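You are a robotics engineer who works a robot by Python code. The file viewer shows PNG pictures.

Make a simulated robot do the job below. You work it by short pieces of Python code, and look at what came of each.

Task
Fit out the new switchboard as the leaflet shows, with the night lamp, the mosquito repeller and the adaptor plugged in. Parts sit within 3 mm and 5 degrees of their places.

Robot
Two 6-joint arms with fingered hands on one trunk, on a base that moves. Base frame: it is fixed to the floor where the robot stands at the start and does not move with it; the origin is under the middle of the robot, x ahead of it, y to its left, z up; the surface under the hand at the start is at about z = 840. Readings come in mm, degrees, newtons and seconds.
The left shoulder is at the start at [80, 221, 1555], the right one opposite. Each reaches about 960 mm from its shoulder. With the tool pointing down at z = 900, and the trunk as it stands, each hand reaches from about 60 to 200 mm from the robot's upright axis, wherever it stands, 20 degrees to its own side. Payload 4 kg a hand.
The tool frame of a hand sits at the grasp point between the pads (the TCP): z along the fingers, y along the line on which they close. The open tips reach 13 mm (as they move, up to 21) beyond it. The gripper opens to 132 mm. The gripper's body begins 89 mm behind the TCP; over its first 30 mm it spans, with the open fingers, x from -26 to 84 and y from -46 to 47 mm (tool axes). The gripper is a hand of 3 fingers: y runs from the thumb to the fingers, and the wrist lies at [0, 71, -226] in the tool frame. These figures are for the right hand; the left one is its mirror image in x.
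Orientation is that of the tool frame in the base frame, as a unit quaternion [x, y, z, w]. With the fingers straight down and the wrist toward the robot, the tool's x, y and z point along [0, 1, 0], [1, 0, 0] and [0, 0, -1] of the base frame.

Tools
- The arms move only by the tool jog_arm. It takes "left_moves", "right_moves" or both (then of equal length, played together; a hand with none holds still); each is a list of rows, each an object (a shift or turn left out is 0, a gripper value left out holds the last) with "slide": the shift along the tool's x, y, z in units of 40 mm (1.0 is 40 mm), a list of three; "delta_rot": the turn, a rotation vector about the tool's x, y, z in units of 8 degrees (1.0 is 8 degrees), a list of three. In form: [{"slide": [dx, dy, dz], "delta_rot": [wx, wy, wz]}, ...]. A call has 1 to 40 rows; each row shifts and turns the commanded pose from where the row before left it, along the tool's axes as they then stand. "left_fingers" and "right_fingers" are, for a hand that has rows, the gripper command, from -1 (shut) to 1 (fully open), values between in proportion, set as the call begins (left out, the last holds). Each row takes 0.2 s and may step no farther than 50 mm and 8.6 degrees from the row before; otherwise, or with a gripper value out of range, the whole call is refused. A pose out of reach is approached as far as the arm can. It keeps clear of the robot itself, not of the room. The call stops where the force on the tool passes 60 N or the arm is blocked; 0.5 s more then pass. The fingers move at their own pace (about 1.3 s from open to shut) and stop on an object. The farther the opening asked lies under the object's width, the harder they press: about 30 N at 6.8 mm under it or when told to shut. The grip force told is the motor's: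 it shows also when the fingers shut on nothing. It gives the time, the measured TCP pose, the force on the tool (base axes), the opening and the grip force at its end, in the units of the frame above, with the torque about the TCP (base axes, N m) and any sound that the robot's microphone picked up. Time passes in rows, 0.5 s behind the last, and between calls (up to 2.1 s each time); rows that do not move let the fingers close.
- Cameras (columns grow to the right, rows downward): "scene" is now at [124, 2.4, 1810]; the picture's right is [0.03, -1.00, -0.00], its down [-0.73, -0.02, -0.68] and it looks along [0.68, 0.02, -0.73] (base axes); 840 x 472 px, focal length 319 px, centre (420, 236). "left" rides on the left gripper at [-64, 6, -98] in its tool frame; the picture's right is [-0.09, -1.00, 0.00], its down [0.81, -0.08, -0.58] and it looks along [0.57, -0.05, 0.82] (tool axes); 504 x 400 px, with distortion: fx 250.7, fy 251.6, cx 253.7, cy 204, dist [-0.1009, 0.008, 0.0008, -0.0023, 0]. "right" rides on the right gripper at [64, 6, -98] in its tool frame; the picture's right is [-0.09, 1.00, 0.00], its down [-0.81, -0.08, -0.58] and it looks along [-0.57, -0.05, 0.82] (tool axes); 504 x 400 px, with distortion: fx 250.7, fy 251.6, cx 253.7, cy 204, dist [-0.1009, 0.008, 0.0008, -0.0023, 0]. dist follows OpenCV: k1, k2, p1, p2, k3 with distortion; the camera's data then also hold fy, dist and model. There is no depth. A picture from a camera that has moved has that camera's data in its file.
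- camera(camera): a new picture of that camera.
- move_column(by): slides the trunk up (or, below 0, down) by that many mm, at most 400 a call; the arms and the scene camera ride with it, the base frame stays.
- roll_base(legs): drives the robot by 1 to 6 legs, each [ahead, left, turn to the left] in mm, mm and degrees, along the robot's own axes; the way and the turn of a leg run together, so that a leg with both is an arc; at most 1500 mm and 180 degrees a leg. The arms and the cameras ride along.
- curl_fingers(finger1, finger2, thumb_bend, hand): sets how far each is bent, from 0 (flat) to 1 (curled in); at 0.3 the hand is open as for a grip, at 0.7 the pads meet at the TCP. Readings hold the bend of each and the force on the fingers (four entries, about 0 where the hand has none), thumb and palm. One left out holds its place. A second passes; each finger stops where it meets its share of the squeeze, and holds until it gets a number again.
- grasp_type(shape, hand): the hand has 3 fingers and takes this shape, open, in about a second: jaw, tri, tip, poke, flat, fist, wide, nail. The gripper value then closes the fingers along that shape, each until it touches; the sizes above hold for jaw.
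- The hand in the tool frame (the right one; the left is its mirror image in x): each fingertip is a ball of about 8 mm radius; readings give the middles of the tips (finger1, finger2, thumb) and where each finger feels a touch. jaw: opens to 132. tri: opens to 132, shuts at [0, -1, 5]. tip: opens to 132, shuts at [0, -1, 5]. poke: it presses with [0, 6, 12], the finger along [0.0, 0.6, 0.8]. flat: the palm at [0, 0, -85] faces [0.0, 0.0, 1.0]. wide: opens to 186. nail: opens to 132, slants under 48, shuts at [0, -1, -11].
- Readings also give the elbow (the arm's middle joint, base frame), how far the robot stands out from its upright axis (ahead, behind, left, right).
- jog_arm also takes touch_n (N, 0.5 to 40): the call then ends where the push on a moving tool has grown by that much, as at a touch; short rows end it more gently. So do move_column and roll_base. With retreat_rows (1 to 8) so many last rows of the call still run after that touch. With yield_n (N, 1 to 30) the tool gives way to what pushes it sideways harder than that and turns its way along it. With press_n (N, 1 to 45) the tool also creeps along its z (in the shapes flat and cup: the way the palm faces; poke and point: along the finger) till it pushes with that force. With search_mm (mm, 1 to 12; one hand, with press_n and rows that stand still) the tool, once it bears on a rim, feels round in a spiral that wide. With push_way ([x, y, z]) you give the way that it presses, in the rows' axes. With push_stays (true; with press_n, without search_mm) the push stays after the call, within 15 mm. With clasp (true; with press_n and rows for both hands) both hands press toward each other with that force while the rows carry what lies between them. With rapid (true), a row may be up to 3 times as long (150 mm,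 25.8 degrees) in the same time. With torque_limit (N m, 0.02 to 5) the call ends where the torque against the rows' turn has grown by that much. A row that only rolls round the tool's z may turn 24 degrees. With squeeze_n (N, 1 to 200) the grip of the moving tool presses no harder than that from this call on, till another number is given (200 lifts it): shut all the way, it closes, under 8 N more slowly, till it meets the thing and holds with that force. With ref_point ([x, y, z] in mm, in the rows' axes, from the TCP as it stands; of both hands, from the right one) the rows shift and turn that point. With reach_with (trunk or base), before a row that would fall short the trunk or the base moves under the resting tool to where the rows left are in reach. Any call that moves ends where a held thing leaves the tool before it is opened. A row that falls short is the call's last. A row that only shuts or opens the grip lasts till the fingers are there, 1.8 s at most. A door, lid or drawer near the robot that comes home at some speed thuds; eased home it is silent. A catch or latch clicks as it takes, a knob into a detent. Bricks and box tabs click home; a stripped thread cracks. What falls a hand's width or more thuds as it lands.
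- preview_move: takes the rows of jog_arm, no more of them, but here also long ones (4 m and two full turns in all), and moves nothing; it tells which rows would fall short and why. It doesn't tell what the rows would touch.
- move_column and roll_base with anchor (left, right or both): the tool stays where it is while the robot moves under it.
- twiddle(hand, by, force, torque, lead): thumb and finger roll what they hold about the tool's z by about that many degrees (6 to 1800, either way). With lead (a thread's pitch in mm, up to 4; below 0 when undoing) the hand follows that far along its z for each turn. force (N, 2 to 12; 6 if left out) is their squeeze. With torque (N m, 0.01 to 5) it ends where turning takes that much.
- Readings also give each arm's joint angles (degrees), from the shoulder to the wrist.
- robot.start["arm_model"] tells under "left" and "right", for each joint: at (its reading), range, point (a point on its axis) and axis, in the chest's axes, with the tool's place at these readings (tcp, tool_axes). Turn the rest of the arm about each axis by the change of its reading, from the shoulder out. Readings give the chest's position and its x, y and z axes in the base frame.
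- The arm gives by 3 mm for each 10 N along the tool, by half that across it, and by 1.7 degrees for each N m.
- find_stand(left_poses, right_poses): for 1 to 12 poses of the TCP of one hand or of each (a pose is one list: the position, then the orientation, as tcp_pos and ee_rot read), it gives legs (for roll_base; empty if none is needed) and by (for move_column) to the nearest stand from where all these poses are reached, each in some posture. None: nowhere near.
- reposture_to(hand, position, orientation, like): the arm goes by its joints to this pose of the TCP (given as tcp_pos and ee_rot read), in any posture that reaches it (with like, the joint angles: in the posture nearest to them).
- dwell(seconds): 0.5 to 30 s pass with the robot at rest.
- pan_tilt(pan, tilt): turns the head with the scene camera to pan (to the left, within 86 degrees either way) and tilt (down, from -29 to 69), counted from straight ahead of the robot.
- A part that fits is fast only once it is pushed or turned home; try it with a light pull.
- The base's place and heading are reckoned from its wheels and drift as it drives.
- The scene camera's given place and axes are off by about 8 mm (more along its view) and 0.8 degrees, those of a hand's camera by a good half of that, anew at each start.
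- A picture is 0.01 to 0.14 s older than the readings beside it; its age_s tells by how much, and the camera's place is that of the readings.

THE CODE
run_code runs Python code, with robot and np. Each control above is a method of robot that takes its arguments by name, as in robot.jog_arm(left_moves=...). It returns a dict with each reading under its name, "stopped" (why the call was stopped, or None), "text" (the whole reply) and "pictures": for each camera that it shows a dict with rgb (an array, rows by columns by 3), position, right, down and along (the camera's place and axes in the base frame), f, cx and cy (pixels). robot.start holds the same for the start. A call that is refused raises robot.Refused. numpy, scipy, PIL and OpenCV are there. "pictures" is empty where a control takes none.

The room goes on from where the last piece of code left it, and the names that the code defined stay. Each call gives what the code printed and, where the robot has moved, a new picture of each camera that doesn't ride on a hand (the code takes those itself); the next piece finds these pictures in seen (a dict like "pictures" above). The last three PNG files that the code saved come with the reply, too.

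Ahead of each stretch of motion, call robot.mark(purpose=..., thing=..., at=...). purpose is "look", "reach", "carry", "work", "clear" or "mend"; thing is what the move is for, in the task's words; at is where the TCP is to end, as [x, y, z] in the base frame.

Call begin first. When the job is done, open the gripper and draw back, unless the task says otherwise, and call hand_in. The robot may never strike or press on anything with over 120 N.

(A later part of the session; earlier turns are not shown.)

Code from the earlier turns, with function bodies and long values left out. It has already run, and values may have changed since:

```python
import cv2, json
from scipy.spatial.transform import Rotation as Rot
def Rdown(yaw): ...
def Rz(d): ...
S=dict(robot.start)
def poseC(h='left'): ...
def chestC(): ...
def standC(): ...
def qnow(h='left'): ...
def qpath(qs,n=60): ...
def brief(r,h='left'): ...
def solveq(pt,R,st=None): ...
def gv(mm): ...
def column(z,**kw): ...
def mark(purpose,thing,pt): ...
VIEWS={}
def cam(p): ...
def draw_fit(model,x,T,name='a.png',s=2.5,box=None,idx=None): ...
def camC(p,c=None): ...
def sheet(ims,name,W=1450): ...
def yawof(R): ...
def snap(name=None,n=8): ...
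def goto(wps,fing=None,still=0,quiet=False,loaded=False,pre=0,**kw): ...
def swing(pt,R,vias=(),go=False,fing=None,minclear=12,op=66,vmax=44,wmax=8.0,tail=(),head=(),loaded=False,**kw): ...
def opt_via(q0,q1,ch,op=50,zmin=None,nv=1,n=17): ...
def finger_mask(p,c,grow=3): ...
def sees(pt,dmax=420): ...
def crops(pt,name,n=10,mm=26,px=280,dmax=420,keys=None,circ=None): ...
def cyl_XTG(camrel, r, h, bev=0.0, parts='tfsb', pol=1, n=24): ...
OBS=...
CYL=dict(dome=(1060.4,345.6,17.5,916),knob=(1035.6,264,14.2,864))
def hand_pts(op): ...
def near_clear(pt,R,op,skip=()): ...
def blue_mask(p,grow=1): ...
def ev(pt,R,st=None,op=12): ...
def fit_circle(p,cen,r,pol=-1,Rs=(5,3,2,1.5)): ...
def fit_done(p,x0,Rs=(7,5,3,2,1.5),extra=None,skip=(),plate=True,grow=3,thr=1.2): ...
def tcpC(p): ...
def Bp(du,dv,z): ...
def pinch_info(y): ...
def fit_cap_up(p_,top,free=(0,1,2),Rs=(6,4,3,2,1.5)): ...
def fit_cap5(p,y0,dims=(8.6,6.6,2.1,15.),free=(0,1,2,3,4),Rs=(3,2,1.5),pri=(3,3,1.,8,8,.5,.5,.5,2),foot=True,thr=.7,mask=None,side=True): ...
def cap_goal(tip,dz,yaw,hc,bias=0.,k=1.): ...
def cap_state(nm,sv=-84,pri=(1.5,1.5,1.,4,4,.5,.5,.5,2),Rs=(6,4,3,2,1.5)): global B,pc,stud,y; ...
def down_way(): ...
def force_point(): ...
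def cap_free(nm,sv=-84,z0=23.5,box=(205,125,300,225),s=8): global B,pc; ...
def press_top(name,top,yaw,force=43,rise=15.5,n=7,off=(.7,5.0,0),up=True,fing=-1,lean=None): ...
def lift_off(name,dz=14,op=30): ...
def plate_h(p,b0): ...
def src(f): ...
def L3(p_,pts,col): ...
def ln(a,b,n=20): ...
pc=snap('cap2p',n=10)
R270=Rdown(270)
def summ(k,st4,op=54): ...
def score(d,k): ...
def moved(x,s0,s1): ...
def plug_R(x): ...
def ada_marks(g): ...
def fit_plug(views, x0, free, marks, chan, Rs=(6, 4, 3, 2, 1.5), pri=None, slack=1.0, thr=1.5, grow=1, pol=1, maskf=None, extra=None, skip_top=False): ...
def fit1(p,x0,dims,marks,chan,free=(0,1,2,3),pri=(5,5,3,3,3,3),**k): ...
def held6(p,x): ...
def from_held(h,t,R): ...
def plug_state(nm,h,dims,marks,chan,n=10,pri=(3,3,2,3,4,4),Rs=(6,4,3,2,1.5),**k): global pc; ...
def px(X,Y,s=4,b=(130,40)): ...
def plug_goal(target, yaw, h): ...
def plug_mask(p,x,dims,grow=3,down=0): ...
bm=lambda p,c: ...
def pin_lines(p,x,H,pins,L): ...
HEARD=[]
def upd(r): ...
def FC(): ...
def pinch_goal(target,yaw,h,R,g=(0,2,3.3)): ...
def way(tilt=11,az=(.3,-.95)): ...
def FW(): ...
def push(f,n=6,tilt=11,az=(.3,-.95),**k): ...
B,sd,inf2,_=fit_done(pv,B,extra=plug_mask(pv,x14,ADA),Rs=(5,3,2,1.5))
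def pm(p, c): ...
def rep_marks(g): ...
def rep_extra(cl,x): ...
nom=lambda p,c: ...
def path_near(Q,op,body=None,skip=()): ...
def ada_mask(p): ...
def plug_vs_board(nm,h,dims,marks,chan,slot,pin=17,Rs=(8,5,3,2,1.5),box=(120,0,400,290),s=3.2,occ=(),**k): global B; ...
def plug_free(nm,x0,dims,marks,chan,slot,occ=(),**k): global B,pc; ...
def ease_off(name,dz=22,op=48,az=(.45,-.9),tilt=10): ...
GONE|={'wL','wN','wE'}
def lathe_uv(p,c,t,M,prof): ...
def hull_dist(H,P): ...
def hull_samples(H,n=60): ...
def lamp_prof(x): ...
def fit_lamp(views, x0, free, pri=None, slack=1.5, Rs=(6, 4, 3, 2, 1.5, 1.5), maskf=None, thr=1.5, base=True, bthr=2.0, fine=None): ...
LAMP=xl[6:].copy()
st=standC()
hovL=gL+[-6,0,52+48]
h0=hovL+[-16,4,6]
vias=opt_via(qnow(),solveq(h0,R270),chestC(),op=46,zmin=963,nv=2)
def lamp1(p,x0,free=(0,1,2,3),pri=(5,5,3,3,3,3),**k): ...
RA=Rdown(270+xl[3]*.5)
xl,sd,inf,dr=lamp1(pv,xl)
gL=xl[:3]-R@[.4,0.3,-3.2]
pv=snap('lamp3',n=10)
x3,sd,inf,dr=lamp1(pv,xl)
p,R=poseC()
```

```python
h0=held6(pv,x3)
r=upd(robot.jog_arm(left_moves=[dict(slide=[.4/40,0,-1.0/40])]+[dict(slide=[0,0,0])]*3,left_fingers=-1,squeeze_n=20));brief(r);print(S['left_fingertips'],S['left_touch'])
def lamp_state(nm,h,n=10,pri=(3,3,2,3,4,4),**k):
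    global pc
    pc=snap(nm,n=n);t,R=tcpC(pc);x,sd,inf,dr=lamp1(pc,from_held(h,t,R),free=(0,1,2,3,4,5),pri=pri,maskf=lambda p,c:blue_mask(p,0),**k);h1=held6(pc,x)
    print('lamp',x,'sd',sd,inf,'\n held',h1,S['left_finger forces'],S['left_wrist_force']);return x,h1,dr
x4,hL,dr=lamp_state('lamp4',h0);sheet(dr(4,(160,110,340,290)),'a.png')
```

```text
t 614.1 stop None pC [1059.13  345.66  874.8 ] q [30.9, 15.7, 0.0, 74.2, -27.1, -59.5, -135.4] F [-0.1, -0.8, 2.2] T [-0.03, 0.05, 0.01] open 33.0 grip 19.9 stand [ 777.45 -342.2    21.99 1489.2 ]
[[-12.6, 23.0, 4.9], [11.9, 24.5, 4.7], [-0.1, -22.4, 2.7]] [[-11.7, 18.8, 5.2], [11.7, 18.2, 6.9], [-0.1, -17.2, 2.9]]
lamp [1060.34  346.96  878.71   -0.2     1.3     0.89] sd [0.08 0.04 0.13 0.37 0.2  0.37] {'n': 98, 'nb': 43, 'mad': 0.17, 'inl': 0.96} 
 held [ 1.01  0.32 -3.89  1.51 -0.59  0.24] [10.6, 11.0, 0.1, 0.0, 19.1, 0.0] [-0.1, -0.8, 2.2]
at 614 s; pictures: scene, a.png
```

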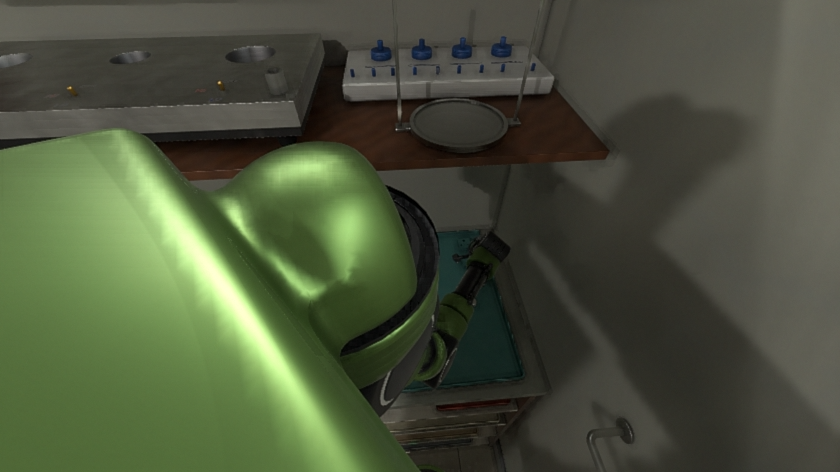

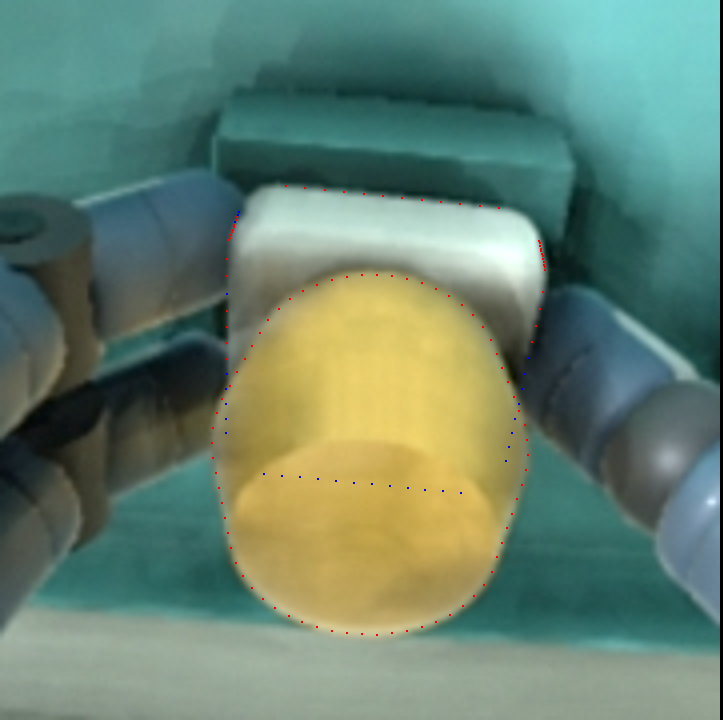

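```python
p,R=poseC();mark('carry','night lamp',Bp(70,45,23))
r=goto([(p+[0,0,4],None,1),(p+[0,0,22],None,2),(p+[-2,0,62],None,2)],loaded=True)
x5,hL,dr=lamp_state('lamp5',hL);sheet(dr(4,(130,60,380,290)),'a.png')
pS,RS=plug_goal(Bp(70.1,44.8,11+16),90+B[3],hL);print(pS,yawof(RS))
for dz in (-6,0,18,30,45): print(dz,ev(pS+[0,0,dz],RS,op=33))
```

```text
cmd offset [ 0.43 -0.82 -0.42]
t 615.6 stop None pC [1056.79  347.31  939.1 ] q [31.2, 15.3, 0.0, 85.5, -24.7, -69.0, -140.8] F [-0.2, 0.9, 0.6] T [-0.01, 0.03, 0.01] open 32.7 grip 20.0 stand [ 777.45 -342.2    21.99 1489.2 ]
lamp [1057.42  346.15  941.93   -0.76    1.5     0.97] sd [0.08 0.05 0.14 0.43 0.21 0.38] {'n': 97, 'nb': 42, 'mad': 0.21, 'inl': 0.97} 
 held [ 1.2   0.41 -3.44  1.44 -0.71  0.81] [10.1, 9.3, 0.0, 0.1, 19.3, 0.0] [-0.2, 0.9, 0.6]
[535.24 456.84 907.69] 0.766568622130161
-6 ([84.4, 36.4, 0.0, 46.1, -38.4, -73.8, -97.2], 22.6, {'leaf': 28, 'back': 80, 'shelf': 115, 'right': 371})
0 ([84.4, 36.0, 0.0, 47.7, -38.2, -74.8, -98.0], 22.6, {'leaf': 29, 'back': 80, 'shelf': 116, 'right': 371})
18 ([84.5, 35.2, 0.0, 52.2, -37.6, -77.7, -100.3], 22.5, {'leaf': 32, 'back': 80, 'shelf': 120, 'right': 371})
30 ([84.5, 34.8, 0.0, 54.8, -37.4, -79.5, -101.8], 22.5, {'leaf': 34, 'back': 80, 'shelf': 122, 'right': 371})
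45 ([84.5, 34.5, 0.0, 57.9, -37.1, -81.7, -103.4], 22.5, {'leaf': 37, 'back': 80, 'shelf': 123, 'right': 371})
at 616 s; pictures: scene, a.png
```

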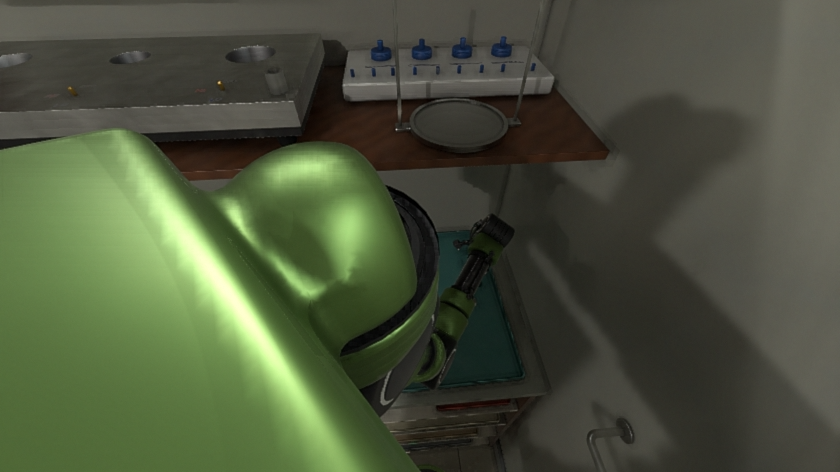

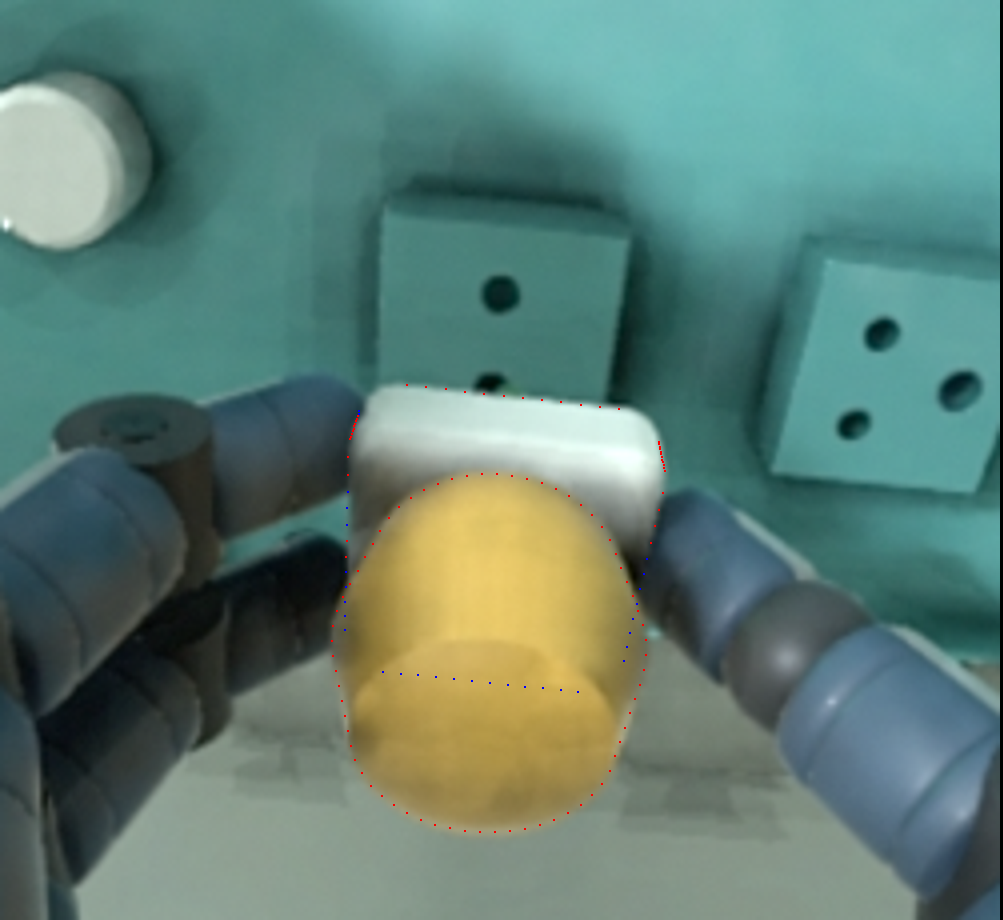

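```python
hL[5]=.45;hL5=hL.copy();OBS.pop('lamp',None);CYL.pop('dome',None)
pS,RS=plug_goal(Bp(70.1,44.8,11+16),90+B[3],hL);hv=pS+[18,0,44]
p,R=poseC();hd=[(p+[-25,6,8],R)]
vias=opt_via(solveq(*hd[-1]),solveq(hv,RS),chestC(),op=33,zmin=946,nv=2)
bodyL=np.array([[x,y,z] for x in(-18,0,18) for y in(-18,0,18) for z in(-4,13)]+[[x,0,30] for x in(-12,12)],float)
print(path_near(qpath([solveq(*hd[-1])]+vias+[solveq(hv,RS)]),33,bodyL))
mark('carry','night lamp',pS)
swing(hv,RS,vias=vias,head=hd,tail=[(pS+[2,0,34],RS),(pS+[0,0,26],RS)],op=33,go=True)
def rep_mask(p): return plug_mask(p,np.r_[Bp(-70,-22.55,49),90+B[3],0,0],[38.2,39.5,38])
def lamp_mask(p,x): return plug_mask(p,x,LAMP)|cv2.dilate(cv2.fillConvexPoly(np.zeros((400,504),np.uint8),lathe_uv(p,cam(p),x[:3],plug_R(x),lamp_prof(np.r_[x,LAMP])).round().astype(np.int32),1),np.ones((7,7),np.uint8))
def lamp_vs_board(nm,h,Rs=(8,5,3,2,1.5),pri=(1,1,.7,.4,2,2),**k):
    global B
    x,h1,dr=lamp_state(nm,h,pri=pri,**k);B,sd,inf,dbg2=fit_done(pc,B,extra=lamp_mask(pc,x)|ada_mask(pc)|rep_mask(pc),Rs=Rs);print('board',B,sd,inf)
    M=plug_R(x);face=Bp(70.1,44.8,11);bot=x[:3]+M@[0,0,-16];tip=bot+M@[0,0,-16]
    print('bottom-face',bot-face,'pins-face',tip-face,'yaw err',round(x[3]-90-B[3],2),'tilt',x[4:6])
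    sheet(dr(3.6,(160,90,340,290))+draw_fit(*dbg2,None,s=1.5,box=(0,0,504,330)),'a.png');return x,h1
x6,hL6=lamp_vs_board('lamp6',hL,base='any',Rs=(8,5,3,2,1.5))
```

```text
{}
({'leaf': (45, 2), 'shelf': (98, 3), 'counter': (88, 6), 'back': (76, 4), 'right': (93, 3)}, 946, 24)
t 618.9 stop None pC [536.92 458.27 929.5 ] q [84.9, 35.0, 0.0, 53.7, -37.1, -78.5, -101.9] F [0.0, 0.0, -0.1] T [-0.04, -0.03, 0.01] open 32.4 grip 20.1 stand [ 777.45 -342.2    21.99 1490.6 ]
lamp [535.74 461.26 932.36  89.96   0.42  -0.95] sd [0.04 0.08 0.12 0.28 0.31 0.17] {'n': 89, 'nb': 33, 'mad': 0.12, 'inl': 0.96} 
 held [ 1.05  0.05 -3.8   0.76 -0.13  0.32] [9.4, 9.2, 0.0, 0.0, 18.6, 0.0] [0.0, 0.0, -0.1]
board [464.93 414.81 883.87   0.07] [0.05 0.06 0.14 0.06] {'n': 60, 'N': 218, 'mad': 0.24, 'inl': 0.87}
bottom-face [ 1.03  1.68 21.5 ] pins-face [1.3 1.8 5.5] yaw err -0.11 tilt [ 0.42 -0.95]
at 619 s; pictures: scene, a.png
```

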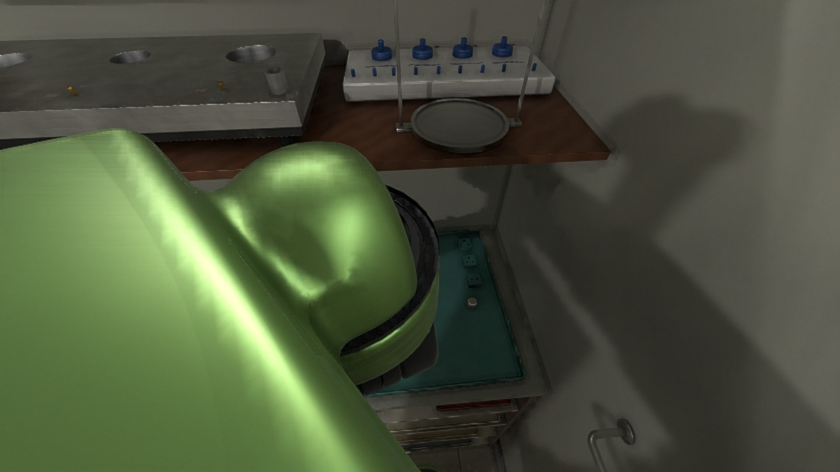

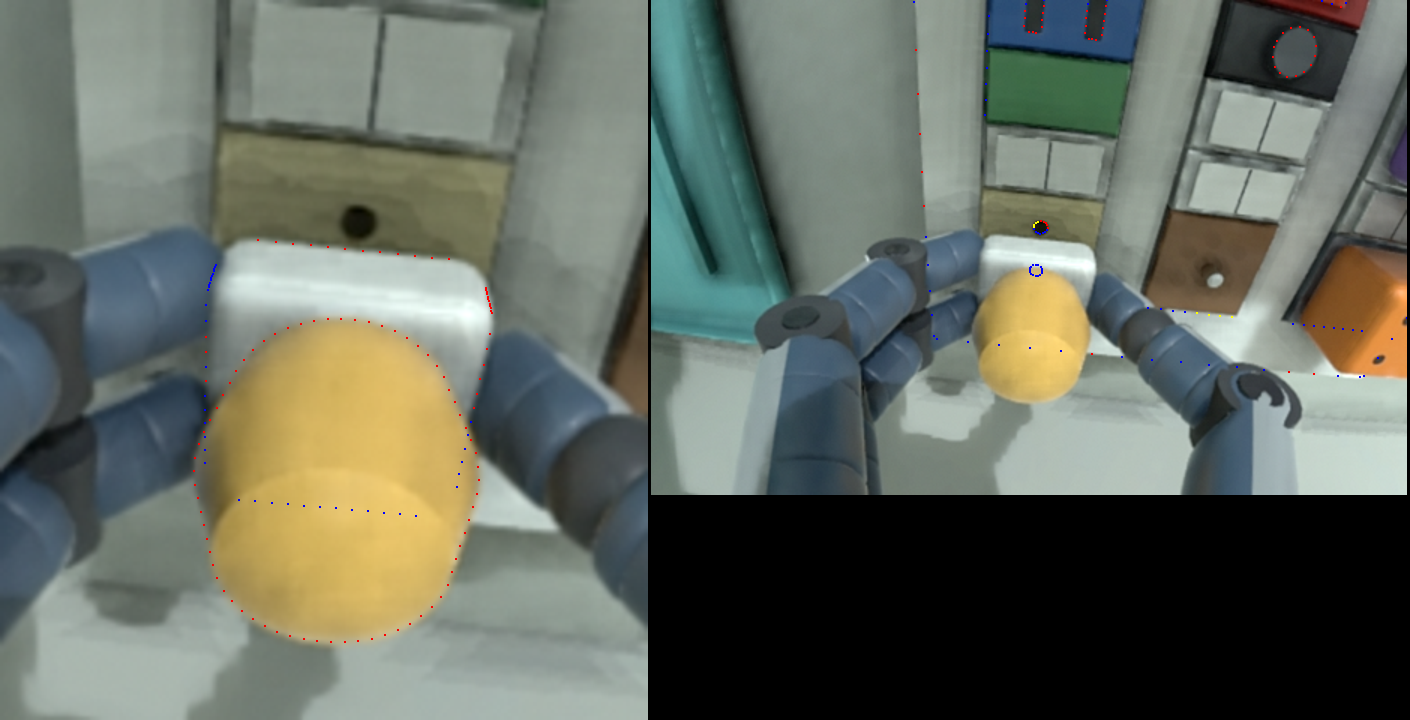

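```python
def pin_vs_hole(x):
    h_,inf=fit_circle(pc,Bp(70.1,35.3,11.1),2.6,Rs=(3,2,1.5));pin=x[:3]+plug_R(x)@[-9.5,0,-32];print('hole-model',h_[:2]-Bp(70.1,35.3,0)[:2],h_[2],inf,'pin-hole',pin-np.r_[h_[:2],B[2]+11.1]);return pin[:2]-h_[:2]
e=pin_vs_hole(x6)
p,R=poseC();M=plug_R(x6);dR=Rot.from_rotvec(-np.radians([x6[4],x6[5],x6[3]-90-B[3]])*.7).as_matrix();R1=dR@R
tipT=R.T@(x6[:3]+M@[0,0,-32]-p);tg=p+R@tipT-np.r_[e,2.5]-R1@tipT;print(tg-p)
goto([(tg,R1,1)])
x7,hL7=lamp_vs_board('lamp7',hL6,base='any',Rs=(4,3,2,1.5));e=pin_vs_hole(x7)
```

```text
hole-model [ 0.36 -0.01] 2.8820835035206547 {'n': 24, 'N': 24, 'mad': 0.07, 'inl': 1.0} pin-hole [0.92 1.81 5.33]
[-0.59 -1.66 -2.49]
t 619.7 stop None pC [536.4  457.66 927.2 ] q [84.8, 34.7, 0.0, 53.6, -37.8, -78.1, -101.5] F [-0.3, -0.3, 0.1] T [-0.01, 0.0, 0.0] open 32.4 grip 20.3 stand [ 777.45 -342.2    21.99 1490.6 ]
lamp [534.97 458.97 930.22  90.02   0.19  -0.37] sd [0.05 0.08 0.13 0.29 0.32 0.17] {'n': 90, 'nb': 34, 'mad': 0.14, 'inl': 0.94} 
 held [ 1.05  0.04 -3.78  0.8  -0.31  0.26] [9.5, 9.2, 0.0, 0.0, 18.5, 0.0] [-0.3, -0.3, 0.1]
board [465.41 413.95 884.23   0.22] [0.05 0.06 0.13 0.06] {'n': 58, 'N': 218, 'mad': 0.2, 'inl': 0.9}
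bottom-face [-0.27  0.01 18.99] pins-face [-0.17  0.06  2.99] yaw err -0.19 tilt [ 0.19 -0.37]
hole-model [ 0.57 -0.41] 2.641345299009288 {'n': 24, 'N': 24, 'mad': 0.12, 'inl': 0.88} pin-hole [-0.77  0.46  2.86]
at 620 s; pictures: scene, a.png
```

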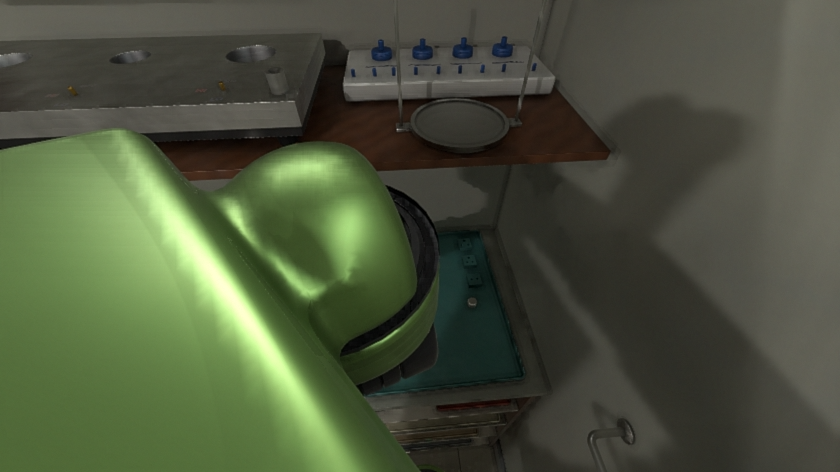

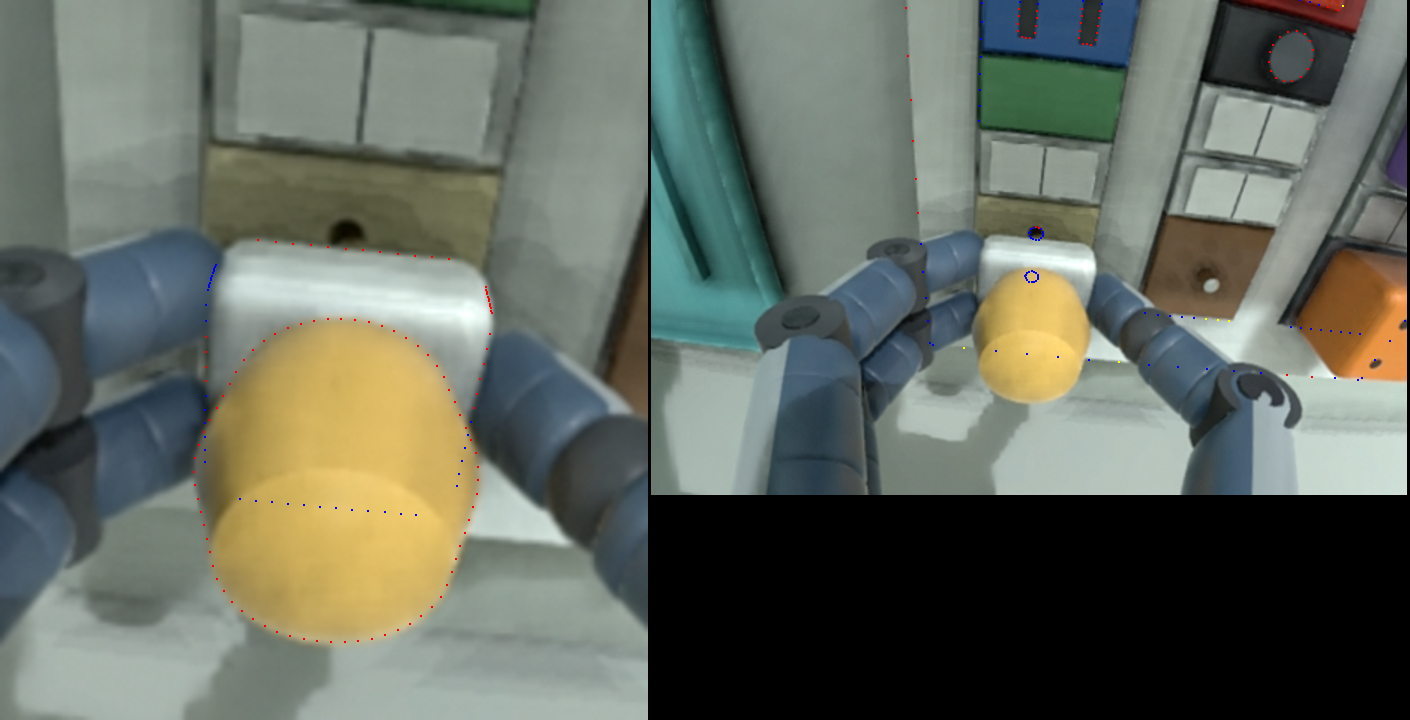

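```python
p,R=poseC();d=np.array([.55,-.1,0]);mark('work','night lamp',p+d-[0,0,19])
r=goto([(p+d-[0,0,1],None,1),(p+d-[0,0,15.5],None,6)],touch_n=6);print(FW())
x8,hL8=lamp_vs_board('lamp8',hL7,base='any',Rs=(5,3,2,1.5))
```

```text
t 621.5 stop None pC [537.12 457.91 914.9 ] q [84.8, 35.3, 0.0, 50.5, -38.1, -76.1, -99.9] F [0.9, -0.8, 3.5] T [-0.04, -0.01, -0.01] open 32.8 grip 19.6 stand [ 777.52 -342.27   21.99 1490.6 ]
[1.2 0.  3.5]
lamp [536.09 458.37 918.45  90.    -0.57  -0.16] sd [0.05 0.08 0.13 0.29 0.34 0.18] {'n': 99, 'nb': 43, 'mad': 0.23, 'inl': 0.91} 
 held [ 1.2  -0.19 -3.95  1.04 -1.03  0.27] [10.5, 10.1, 0.0, 0.1, 18.8, 0.0] [0.9, -0.8, 3.5]
board [465.94 412.87 884.77   0.2 ] [0.05 0.05 0.11 0.06] {'n': 51, 'N': 218, 'mad': 0.19, 'inl': 0.92}
bottom-face [0.26 0.3  6.67] pins-face [ 0.3   0.14 -9.32] yaw err -0.2 tilt [-0.57 -0.16]
at 622 s; pictures: scene, a.png
```

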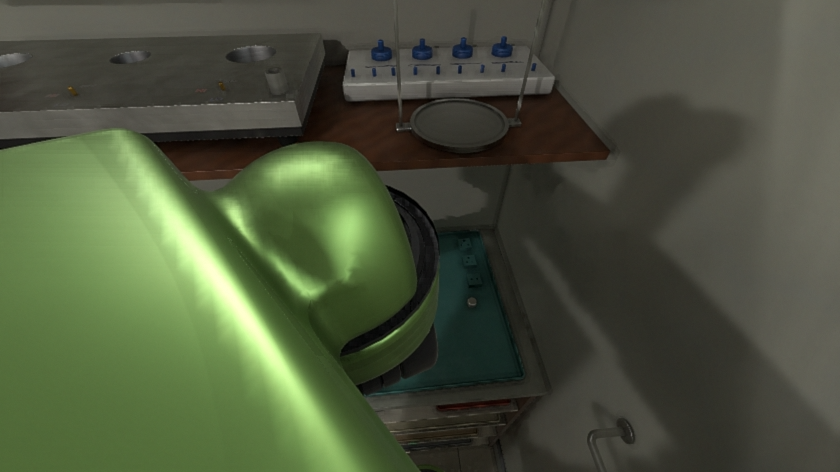

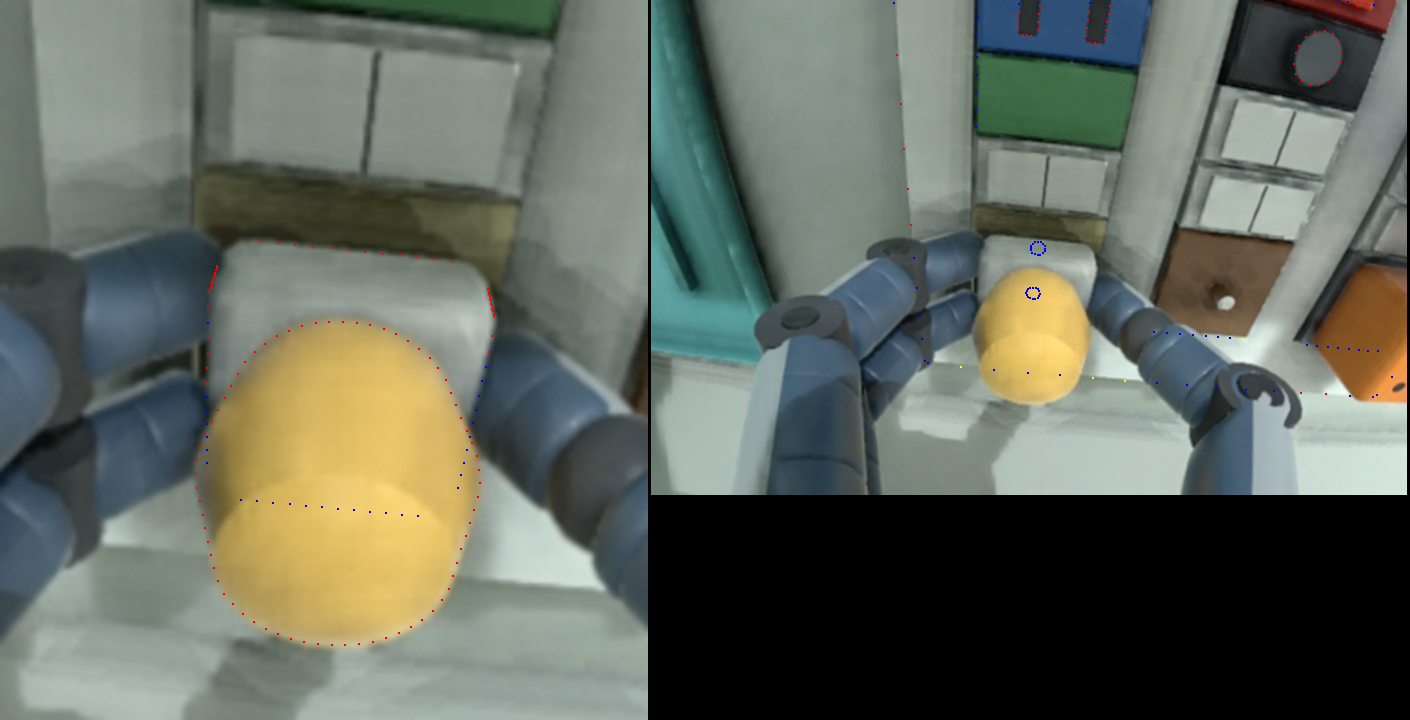

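```python
p,R=poseC();Rp=Rdown(0);rim=x8[:3]+[0,0,26.7];tg=rim+[0,0,15.5]-Rp@[.7,3.7,0];print(ev(tg,Rp),ev(tg-[0,0,30],Rp),tg-p,gv(2))
mark('work','night lamp',tg-[0,0,9])
goto([(p+[0,0,2],None,1),(p+[0,0,24],None,1),(np.r_[p[:2],tg[2]-4],Rp,1),(tg+[0,0,4],None,1)],fing=gv(48),pre=1,squeeze_n=200)
def lamp_free(nm,x0,**k):
    global B,pc
    pc=snap(nm,n=10);x,sd,inf,dr=lamp1(pc,x0,free=(0,1,2,3,4,5),pri=(3,3,3,.5,3,3),base='any',**k)
    B,sd,inf2,dbg2=fit_done(pc,B,extra=lamp_mask(pc,x)|ada_mask(pc)|rep_mask(pc),Rs=(5,3,2,1.5))
    print(x,inf,B,inf2,'\n top-seat',x[:3]-Bp(70.1,44.8,27),'yaw err',round(x[3]-90-B[3],2),'tilt',x[4:6])
    sheet(dr(2.4,(0,0,504,400)),'a.png');return x
x9=lamp_free('lamp9',x8);rim=x9[:3]+plug_R(x9)@[0,0,26.7];p,R=poseC();print('rim centre in tool',R.T@(rim-p))
```

```text
([84.1, 34.9, 0.0, 58.1, -38.5, -82.0, -104.4], 22.9, {'leaf': 41, 'back': 77, 'shelf': 120, 'right': 371}) ([84.1, 35.6, 0.0, 51.9, -39.1, -77.7, -100.8], 22.9, {'leaf': 36, 'back': 77, 'shelf': 117, 'right': 371}) [-3.98  0.47 46.16] -0.9696969696969697
t 625.4 stop None pC [532.4  458.59 964.3 ] q [84.4, 34.5, 0.0, 60.0, -38.7, -83.1, -105.0] F [-0.2, -0.3, -0.3] T [-0.04, 0.0, 0.01] open 47.9 grip 0.1 stand [ 777.45 -342.2    21.99 1491.  ]
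[534.5  458.43 917.49  90.09   0.13  -0.59] {'n': 103, 'nb': 47, 'mad': 0.08, 'inl': 0.99} [464.61 412.77 883.51   0.11] {'n': 76, 'N': 218, 'mad': 0.2, 'inl': 0.96} 
 top-seat [-0.12  0.73  6.98] yaw err -0.02 tilt [ 0.13 -0.59]
rim centre in tool [ 0.1   2.09 19.16]
at 625 s; pictures: scene, a.png
```

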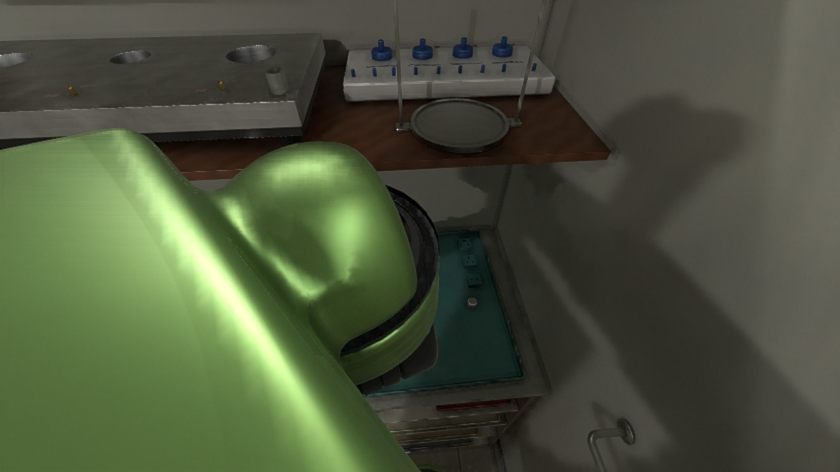

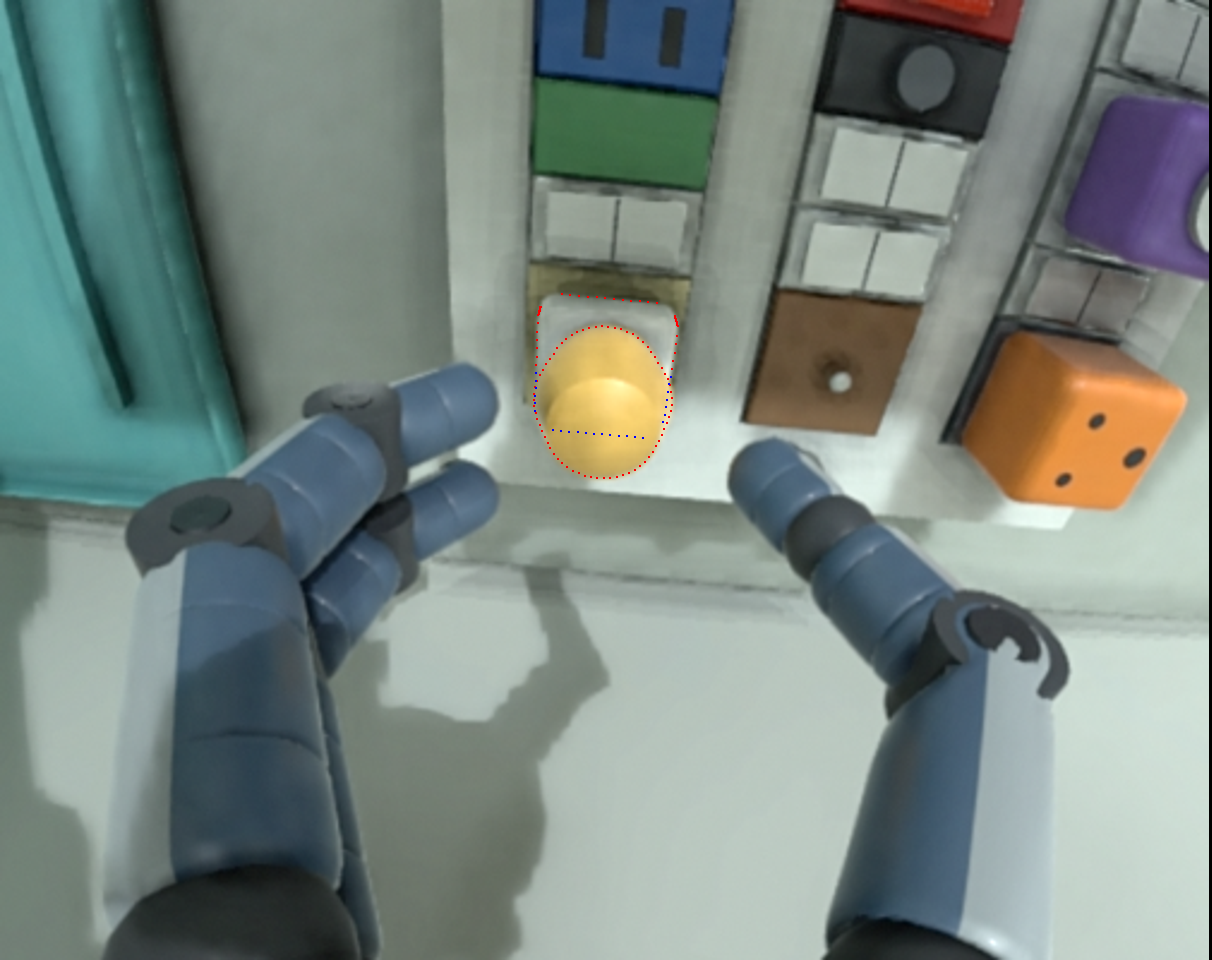

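```python
r=upd(robot.jog_arm(left_moves=[dict(slide=[-.3/40,-1./40,0])]+[dict(slide=[0,0,0])]*2,left_fingers=gv(2),squeeze_n=200));print(S['left_fingertips'],S['left_finger forces'],FW(),r['time_s'])
r=push(14,n=7,az=(.55,-.83),tilt=10);print(S['left_fingertips'],S['left_touch'])
x10=lamp_free('lamp10',x9,maskf=lambda p,c:blue_mask(p,1)|finger_mask(p,c,1))
```

```text
[[-12.0, 19.0, 4.9], [11.6, 17.9, 4.8], [-0.4, -15.9, 3.8]] [0.0, 0.0, 0.1, 0.0, 0.0, 0.0] [-0.1  0.1 -0.2] 626.5
  !! 628.5 heard: snap
t 628.5 None pC [533.56 457.48 956.8 ] F [-0.6 -0.3 10.6] at [69.85 49.1  59.29] [3.5, 4.5, 0.0, 0.1, 6.3, 0.0]
[[-12.1, 6.5, 4.4], [12.2, 8.2, 4.9], [-0.4, -3.5, 2.4]] [[-7.1, 4.5, 12.4], [6.8, 5.9, 13.3], [1.4, -2.9, 13.6]]
[534.99 459.23 912.9   89.93  -0.07  -0.91] {'n': 77, 'nb': 47, 'mad': 0.13, 'inl': 1.0} [464.91 413.66 885.53   0.21] {'n': 72, 'N': 218, 'mad': 0.19, 'inl': 0.88} 
 top-seat [0.15 0.5  0.37] yaw err -0.28 tilt [-0.07 -0.91]
at 628 s; pictures: scene, a.png
```

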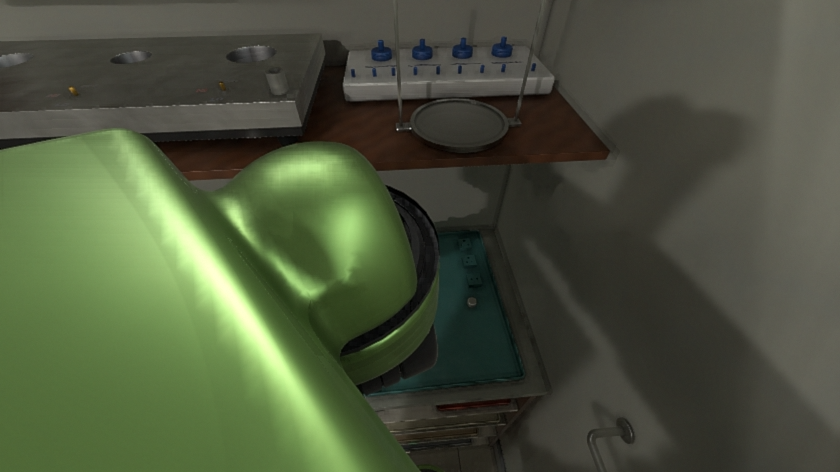

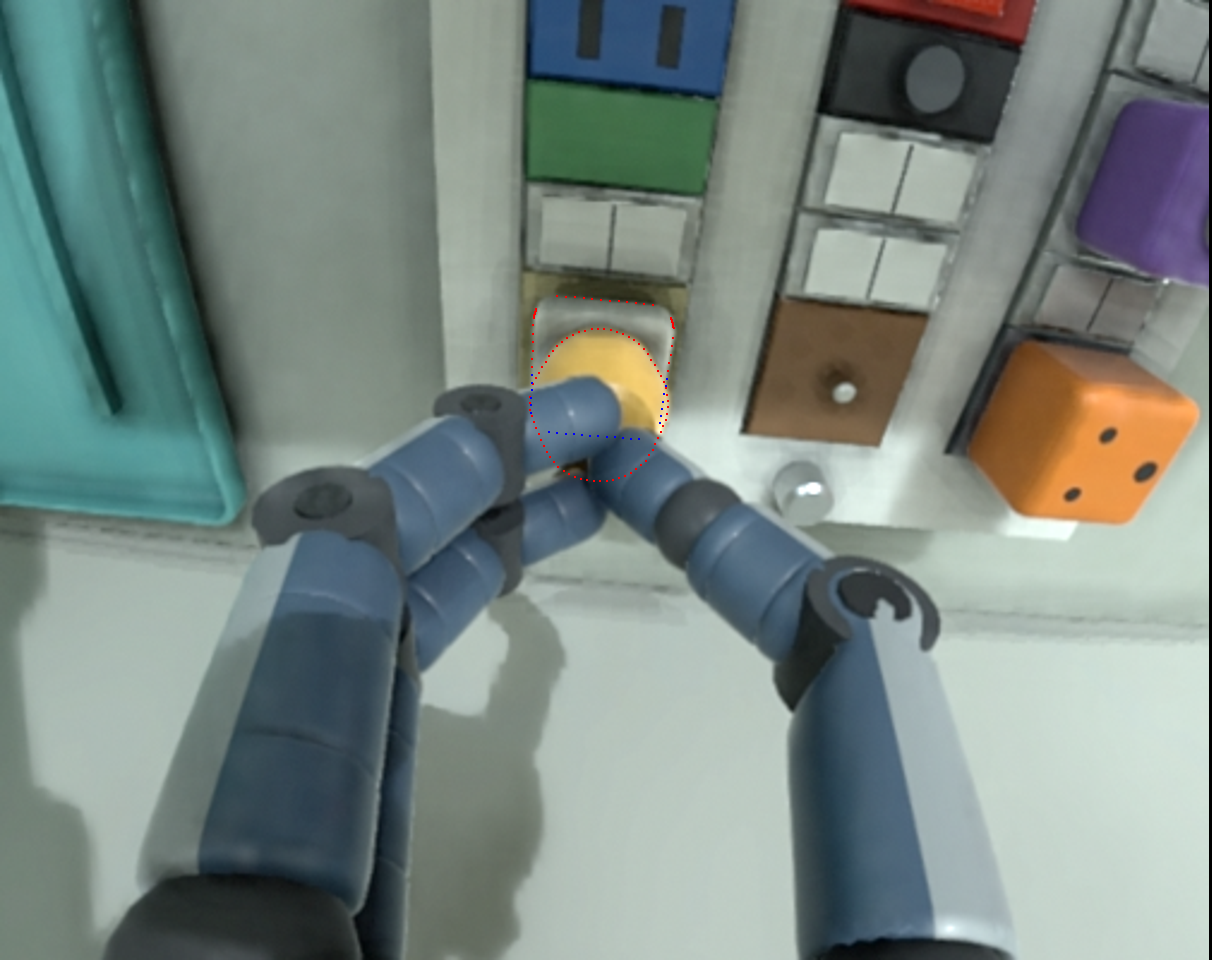

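```python
p,R=poseC();mark('clear','night lamp',p+[0,0,16])
goto([(p+[0,0,2],None,1),(p+[0,0,8],None,1)],loaded=True,quiet=True)
goto([(p+[0,0,16],None,1)],fing=gv(40))
XL=lamp_free('lamp11',x10);GONE_before=set(GONE)
def cap_ray(nm,sv,occ):
    pv=VIEWS[nm];m=np.zeros((400,504),np.uint8)
    for f in occ: m=m|f(pv)
    g=set(GONE)
    if not occ: GONE.clear()
    Bv,sd,inf,dbg=fit_done(pv,B,extra=m,Rs=(6,5,3,2,1.5));GONE.update(g)
    top,y,inf2,dbg=fit_cap_up(pv,Bv[:3]+Rz(Bv[3])@[0,sv,23.5],Rs=(3,2,1.5));d=Rz(-Bv[3])@(camC(pv)-top);rel_=Rz(-Bv[3])@(top-Bv[:3]);print(nm,rel_,d/d[2],inf2);return rel_,d/np.linalg.norm(d)
lm=lambda p:lamp_mask(p,np.r_[Bp(70.1,44.8,27),90,0,0])
rays=[cap_ray('lamp10',84,[lm,ada_mask,rep_mask]),cap_ray('Bv1',84,[]),cap_ray('cap2q',84,[])]
A_=sum(np.eye(3)-np.outer(d,d) for a,d in rays);b_=sum((np.eye(3)-np.outer(d,d))@a for a,d in rays);print('far cap top',np.linalg.solve(A_,b_),HEARD)
```

```text
t 630.2 stop None pC [529.84 458.26 973.9 ] q [84.7, 34.6, 0.0, 61.4, -38.6, -84.2, -106.2] F [-0.8, -0.2, 0.3] T [-0.03, -0.02, 0.02] open 37.5 grip 0.0 stand [ 777.45 -342.2    21.99 1489.6 ]
[535.58 458.99 912.53  89.93   0.34   0.01] {'n': 101, 'nb': 46, 'mad': 0.06, 'inl': 0.95} [465.21 413.53 884.96   0.11] {'n': 82, 'N': 218, 'mad': 0.23, 'inl': 0.98} 
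 top-seat [0.35 0.52 0.57] yaw err -0.18 tilt [0.34 0.01]
lamp10 [ 0.75 84.18 22.9 ] [ 0.48 -0.73  1.  ] {'n': 92, 'N': 98, 'mad': 0.15, 'inl': 0.89}
Bv1 [-0.47 83.12 25.77] [-0.33 -0.51  1.  ] {'n': 88, 'N': 98, 'mad': 0.27, 'inl': 0.78}
cap2q [ 0.25 82.48 27.59] [ 0.02 -0.51  1.  ] {'n': 95, 'N': 98, 'mad': 0.38, 'inl': 0.76}
far cap top [ 0.4  84.8  22.47] [(570.6, 'heard: snap'), (601.8, 'heard: snap'), (628.5, 'heard: snap')]
at 630 s; pictures: scene, a.png
```

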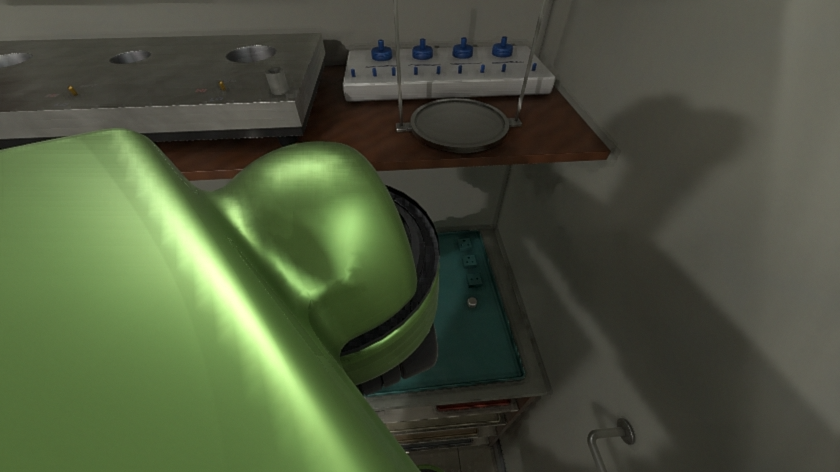

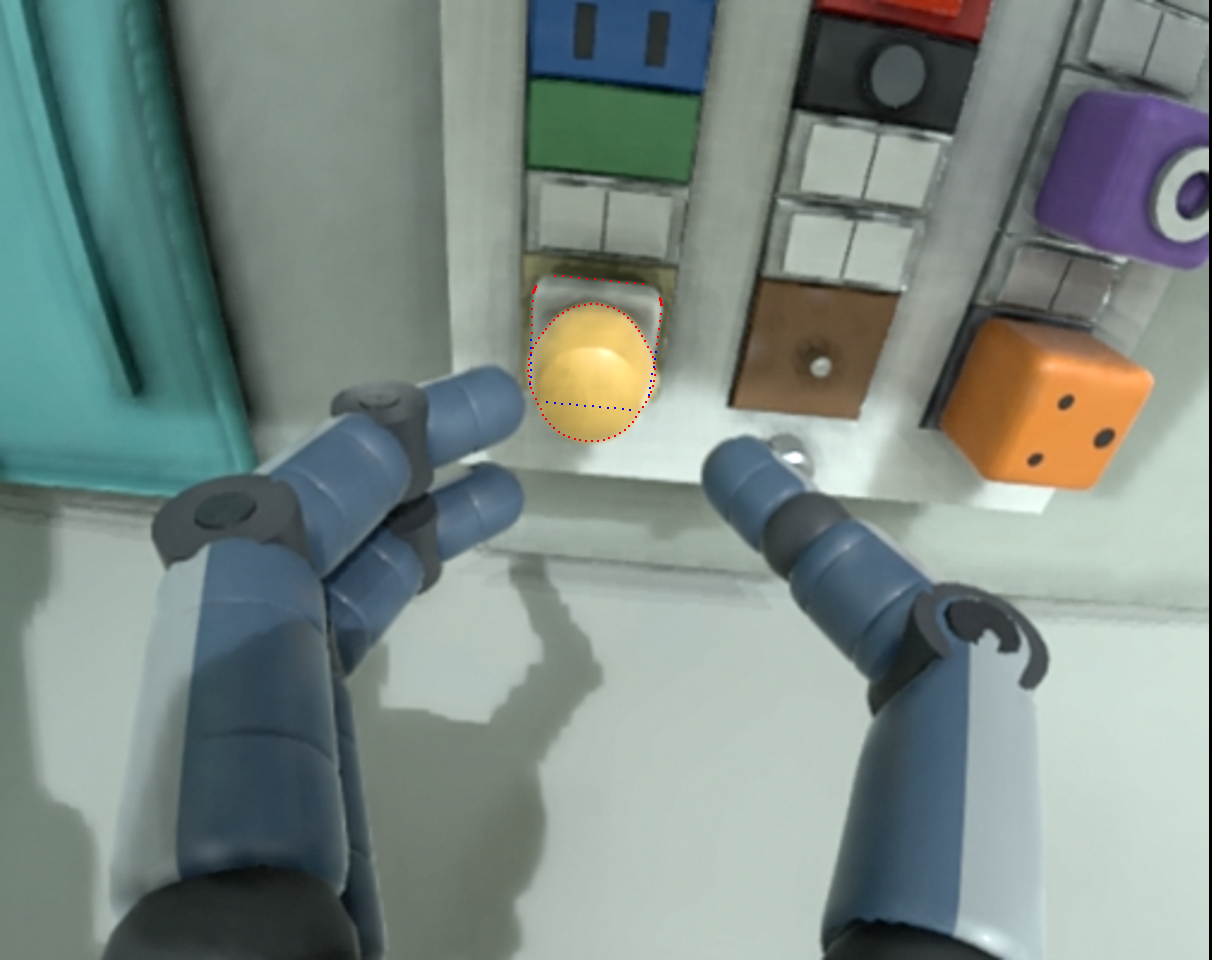

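```python
GONE|={'bL','bN'};a=Bp(70.1,44.8,0);OBS['lampB']=([a[0]-18,a[1]-18,890],[a[0]+18,a[1]+18,B[2]+27]);CYL['shade']=(a[0],a[1],17,B[2]+56)
a=Bp(-70,45,0);OBS['adaB']=([a[0]-21,a[1]-21,890],[a[0]+21,a[1]+21,B[2]+47])
a=Bp(0,0,0);OBS['rockers']=([a[0]-17,a[1]-21.5,880],[a[0]+17,a[1]+21.5,B[2]+13.5])
print([(k,int(d)) for k,x,d in sees([1036,264,855],260)])
crops([1036,264,853],'b.png',n=12,mm=22,px=238,dmax=300)
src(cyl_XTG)
for yw in (280,290,300,310,320,330,340,350,360):
    Rk=Rdown(yw);pk=Bp(0,45,28)-Rk@[0,1.5,0]
    print(yw,{k:round(v,1) for k,v in near_clear(pk,Rk,34,skip=('spin',)).items() if v<16},ev(pk,Rk,op=34))
```

```text
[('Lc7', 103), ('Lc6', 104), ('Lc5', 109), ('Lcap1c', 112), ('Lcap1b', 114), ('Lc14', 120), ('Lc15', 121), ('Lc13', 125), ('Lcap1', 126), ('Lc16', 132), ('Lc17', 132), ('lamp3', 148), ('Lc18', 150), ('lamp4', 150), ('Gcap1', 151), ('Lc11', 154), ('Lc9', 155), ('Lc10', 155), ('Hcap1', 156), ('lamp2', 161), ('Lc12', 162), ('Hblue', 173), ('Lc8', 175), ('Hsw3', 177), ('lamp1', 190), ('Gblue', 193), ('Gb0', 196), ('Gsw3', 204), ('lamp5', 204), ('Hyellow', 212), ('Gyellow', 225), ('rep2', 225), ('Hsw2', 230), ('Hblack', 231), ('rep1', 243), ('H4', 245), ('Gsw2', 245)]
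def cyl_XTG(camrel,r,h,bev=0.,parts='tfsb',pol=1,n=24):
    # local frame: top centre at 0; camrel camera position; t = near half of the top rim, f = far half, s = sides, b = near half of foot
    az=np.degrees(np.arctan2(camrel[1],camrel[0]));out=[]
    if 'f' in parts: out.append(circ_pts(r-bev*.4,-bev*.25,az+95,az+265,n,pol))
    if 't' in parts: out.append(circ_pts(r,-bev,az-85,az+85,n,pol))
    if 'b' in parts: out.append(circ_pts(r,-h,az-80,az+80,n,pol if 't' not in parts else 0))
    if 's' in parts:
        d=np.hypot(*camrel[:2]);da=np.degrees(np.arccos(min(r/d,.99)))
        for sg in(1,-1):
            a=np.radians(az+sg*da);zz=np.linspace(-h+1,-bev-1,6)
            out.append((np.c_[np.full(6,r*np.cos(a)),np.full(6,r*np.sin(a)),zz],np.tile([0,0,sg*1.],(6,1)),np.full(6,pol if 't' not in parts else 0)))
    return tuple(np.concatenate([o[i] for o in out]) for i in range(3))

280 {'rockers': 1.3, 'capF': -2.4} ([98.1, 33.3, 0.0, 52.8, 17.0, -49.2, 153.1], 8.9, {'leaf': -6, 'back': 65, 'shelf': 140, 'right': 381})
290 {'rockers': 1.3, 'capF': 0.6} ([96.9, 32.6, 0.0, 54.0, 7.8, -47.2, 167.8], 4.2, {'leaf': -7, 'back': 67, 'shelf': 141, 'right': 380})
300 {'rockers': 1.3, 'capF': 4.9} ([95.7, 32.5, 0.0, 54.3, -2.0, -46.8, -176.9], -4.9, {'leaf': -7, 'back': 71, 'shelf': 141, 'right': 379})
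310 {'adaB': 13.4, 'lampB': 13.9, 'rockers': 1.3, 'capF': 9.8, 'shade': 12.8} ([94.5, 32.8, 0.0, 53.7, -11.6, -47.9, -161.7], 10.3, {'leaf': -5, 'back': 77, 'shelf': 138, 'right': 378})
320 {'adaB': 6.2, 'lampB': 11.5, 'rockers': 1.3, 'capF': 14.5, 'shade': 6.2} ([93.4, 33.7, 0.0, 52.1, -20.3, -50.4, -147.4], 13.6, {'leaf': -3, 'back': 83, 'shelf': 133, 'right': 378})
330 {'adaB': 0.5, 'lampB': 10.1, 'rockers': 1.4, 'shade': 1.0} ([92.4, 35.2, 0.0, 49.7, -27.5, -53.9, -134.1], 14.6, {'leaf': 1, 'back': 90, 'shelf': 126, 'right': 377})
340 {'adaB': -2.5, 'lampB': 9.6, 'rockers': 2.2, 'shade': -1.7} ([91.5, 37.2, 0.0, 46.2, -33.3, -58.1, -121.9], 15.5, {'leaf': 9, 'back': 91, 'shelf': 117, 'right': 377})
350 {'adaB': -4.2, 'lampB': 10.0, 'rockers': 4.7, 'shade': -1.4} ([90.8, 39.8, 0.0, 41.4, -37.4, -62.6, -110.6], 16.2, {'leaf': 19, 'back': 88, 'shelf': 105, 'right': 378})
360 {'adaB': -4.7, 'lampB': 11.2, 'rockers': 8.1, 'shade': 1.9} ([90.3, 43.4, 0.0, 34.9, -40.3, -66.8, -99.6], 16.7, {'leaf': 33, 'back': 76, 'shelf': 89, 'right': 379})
at 630 s; pictures: b.png
```

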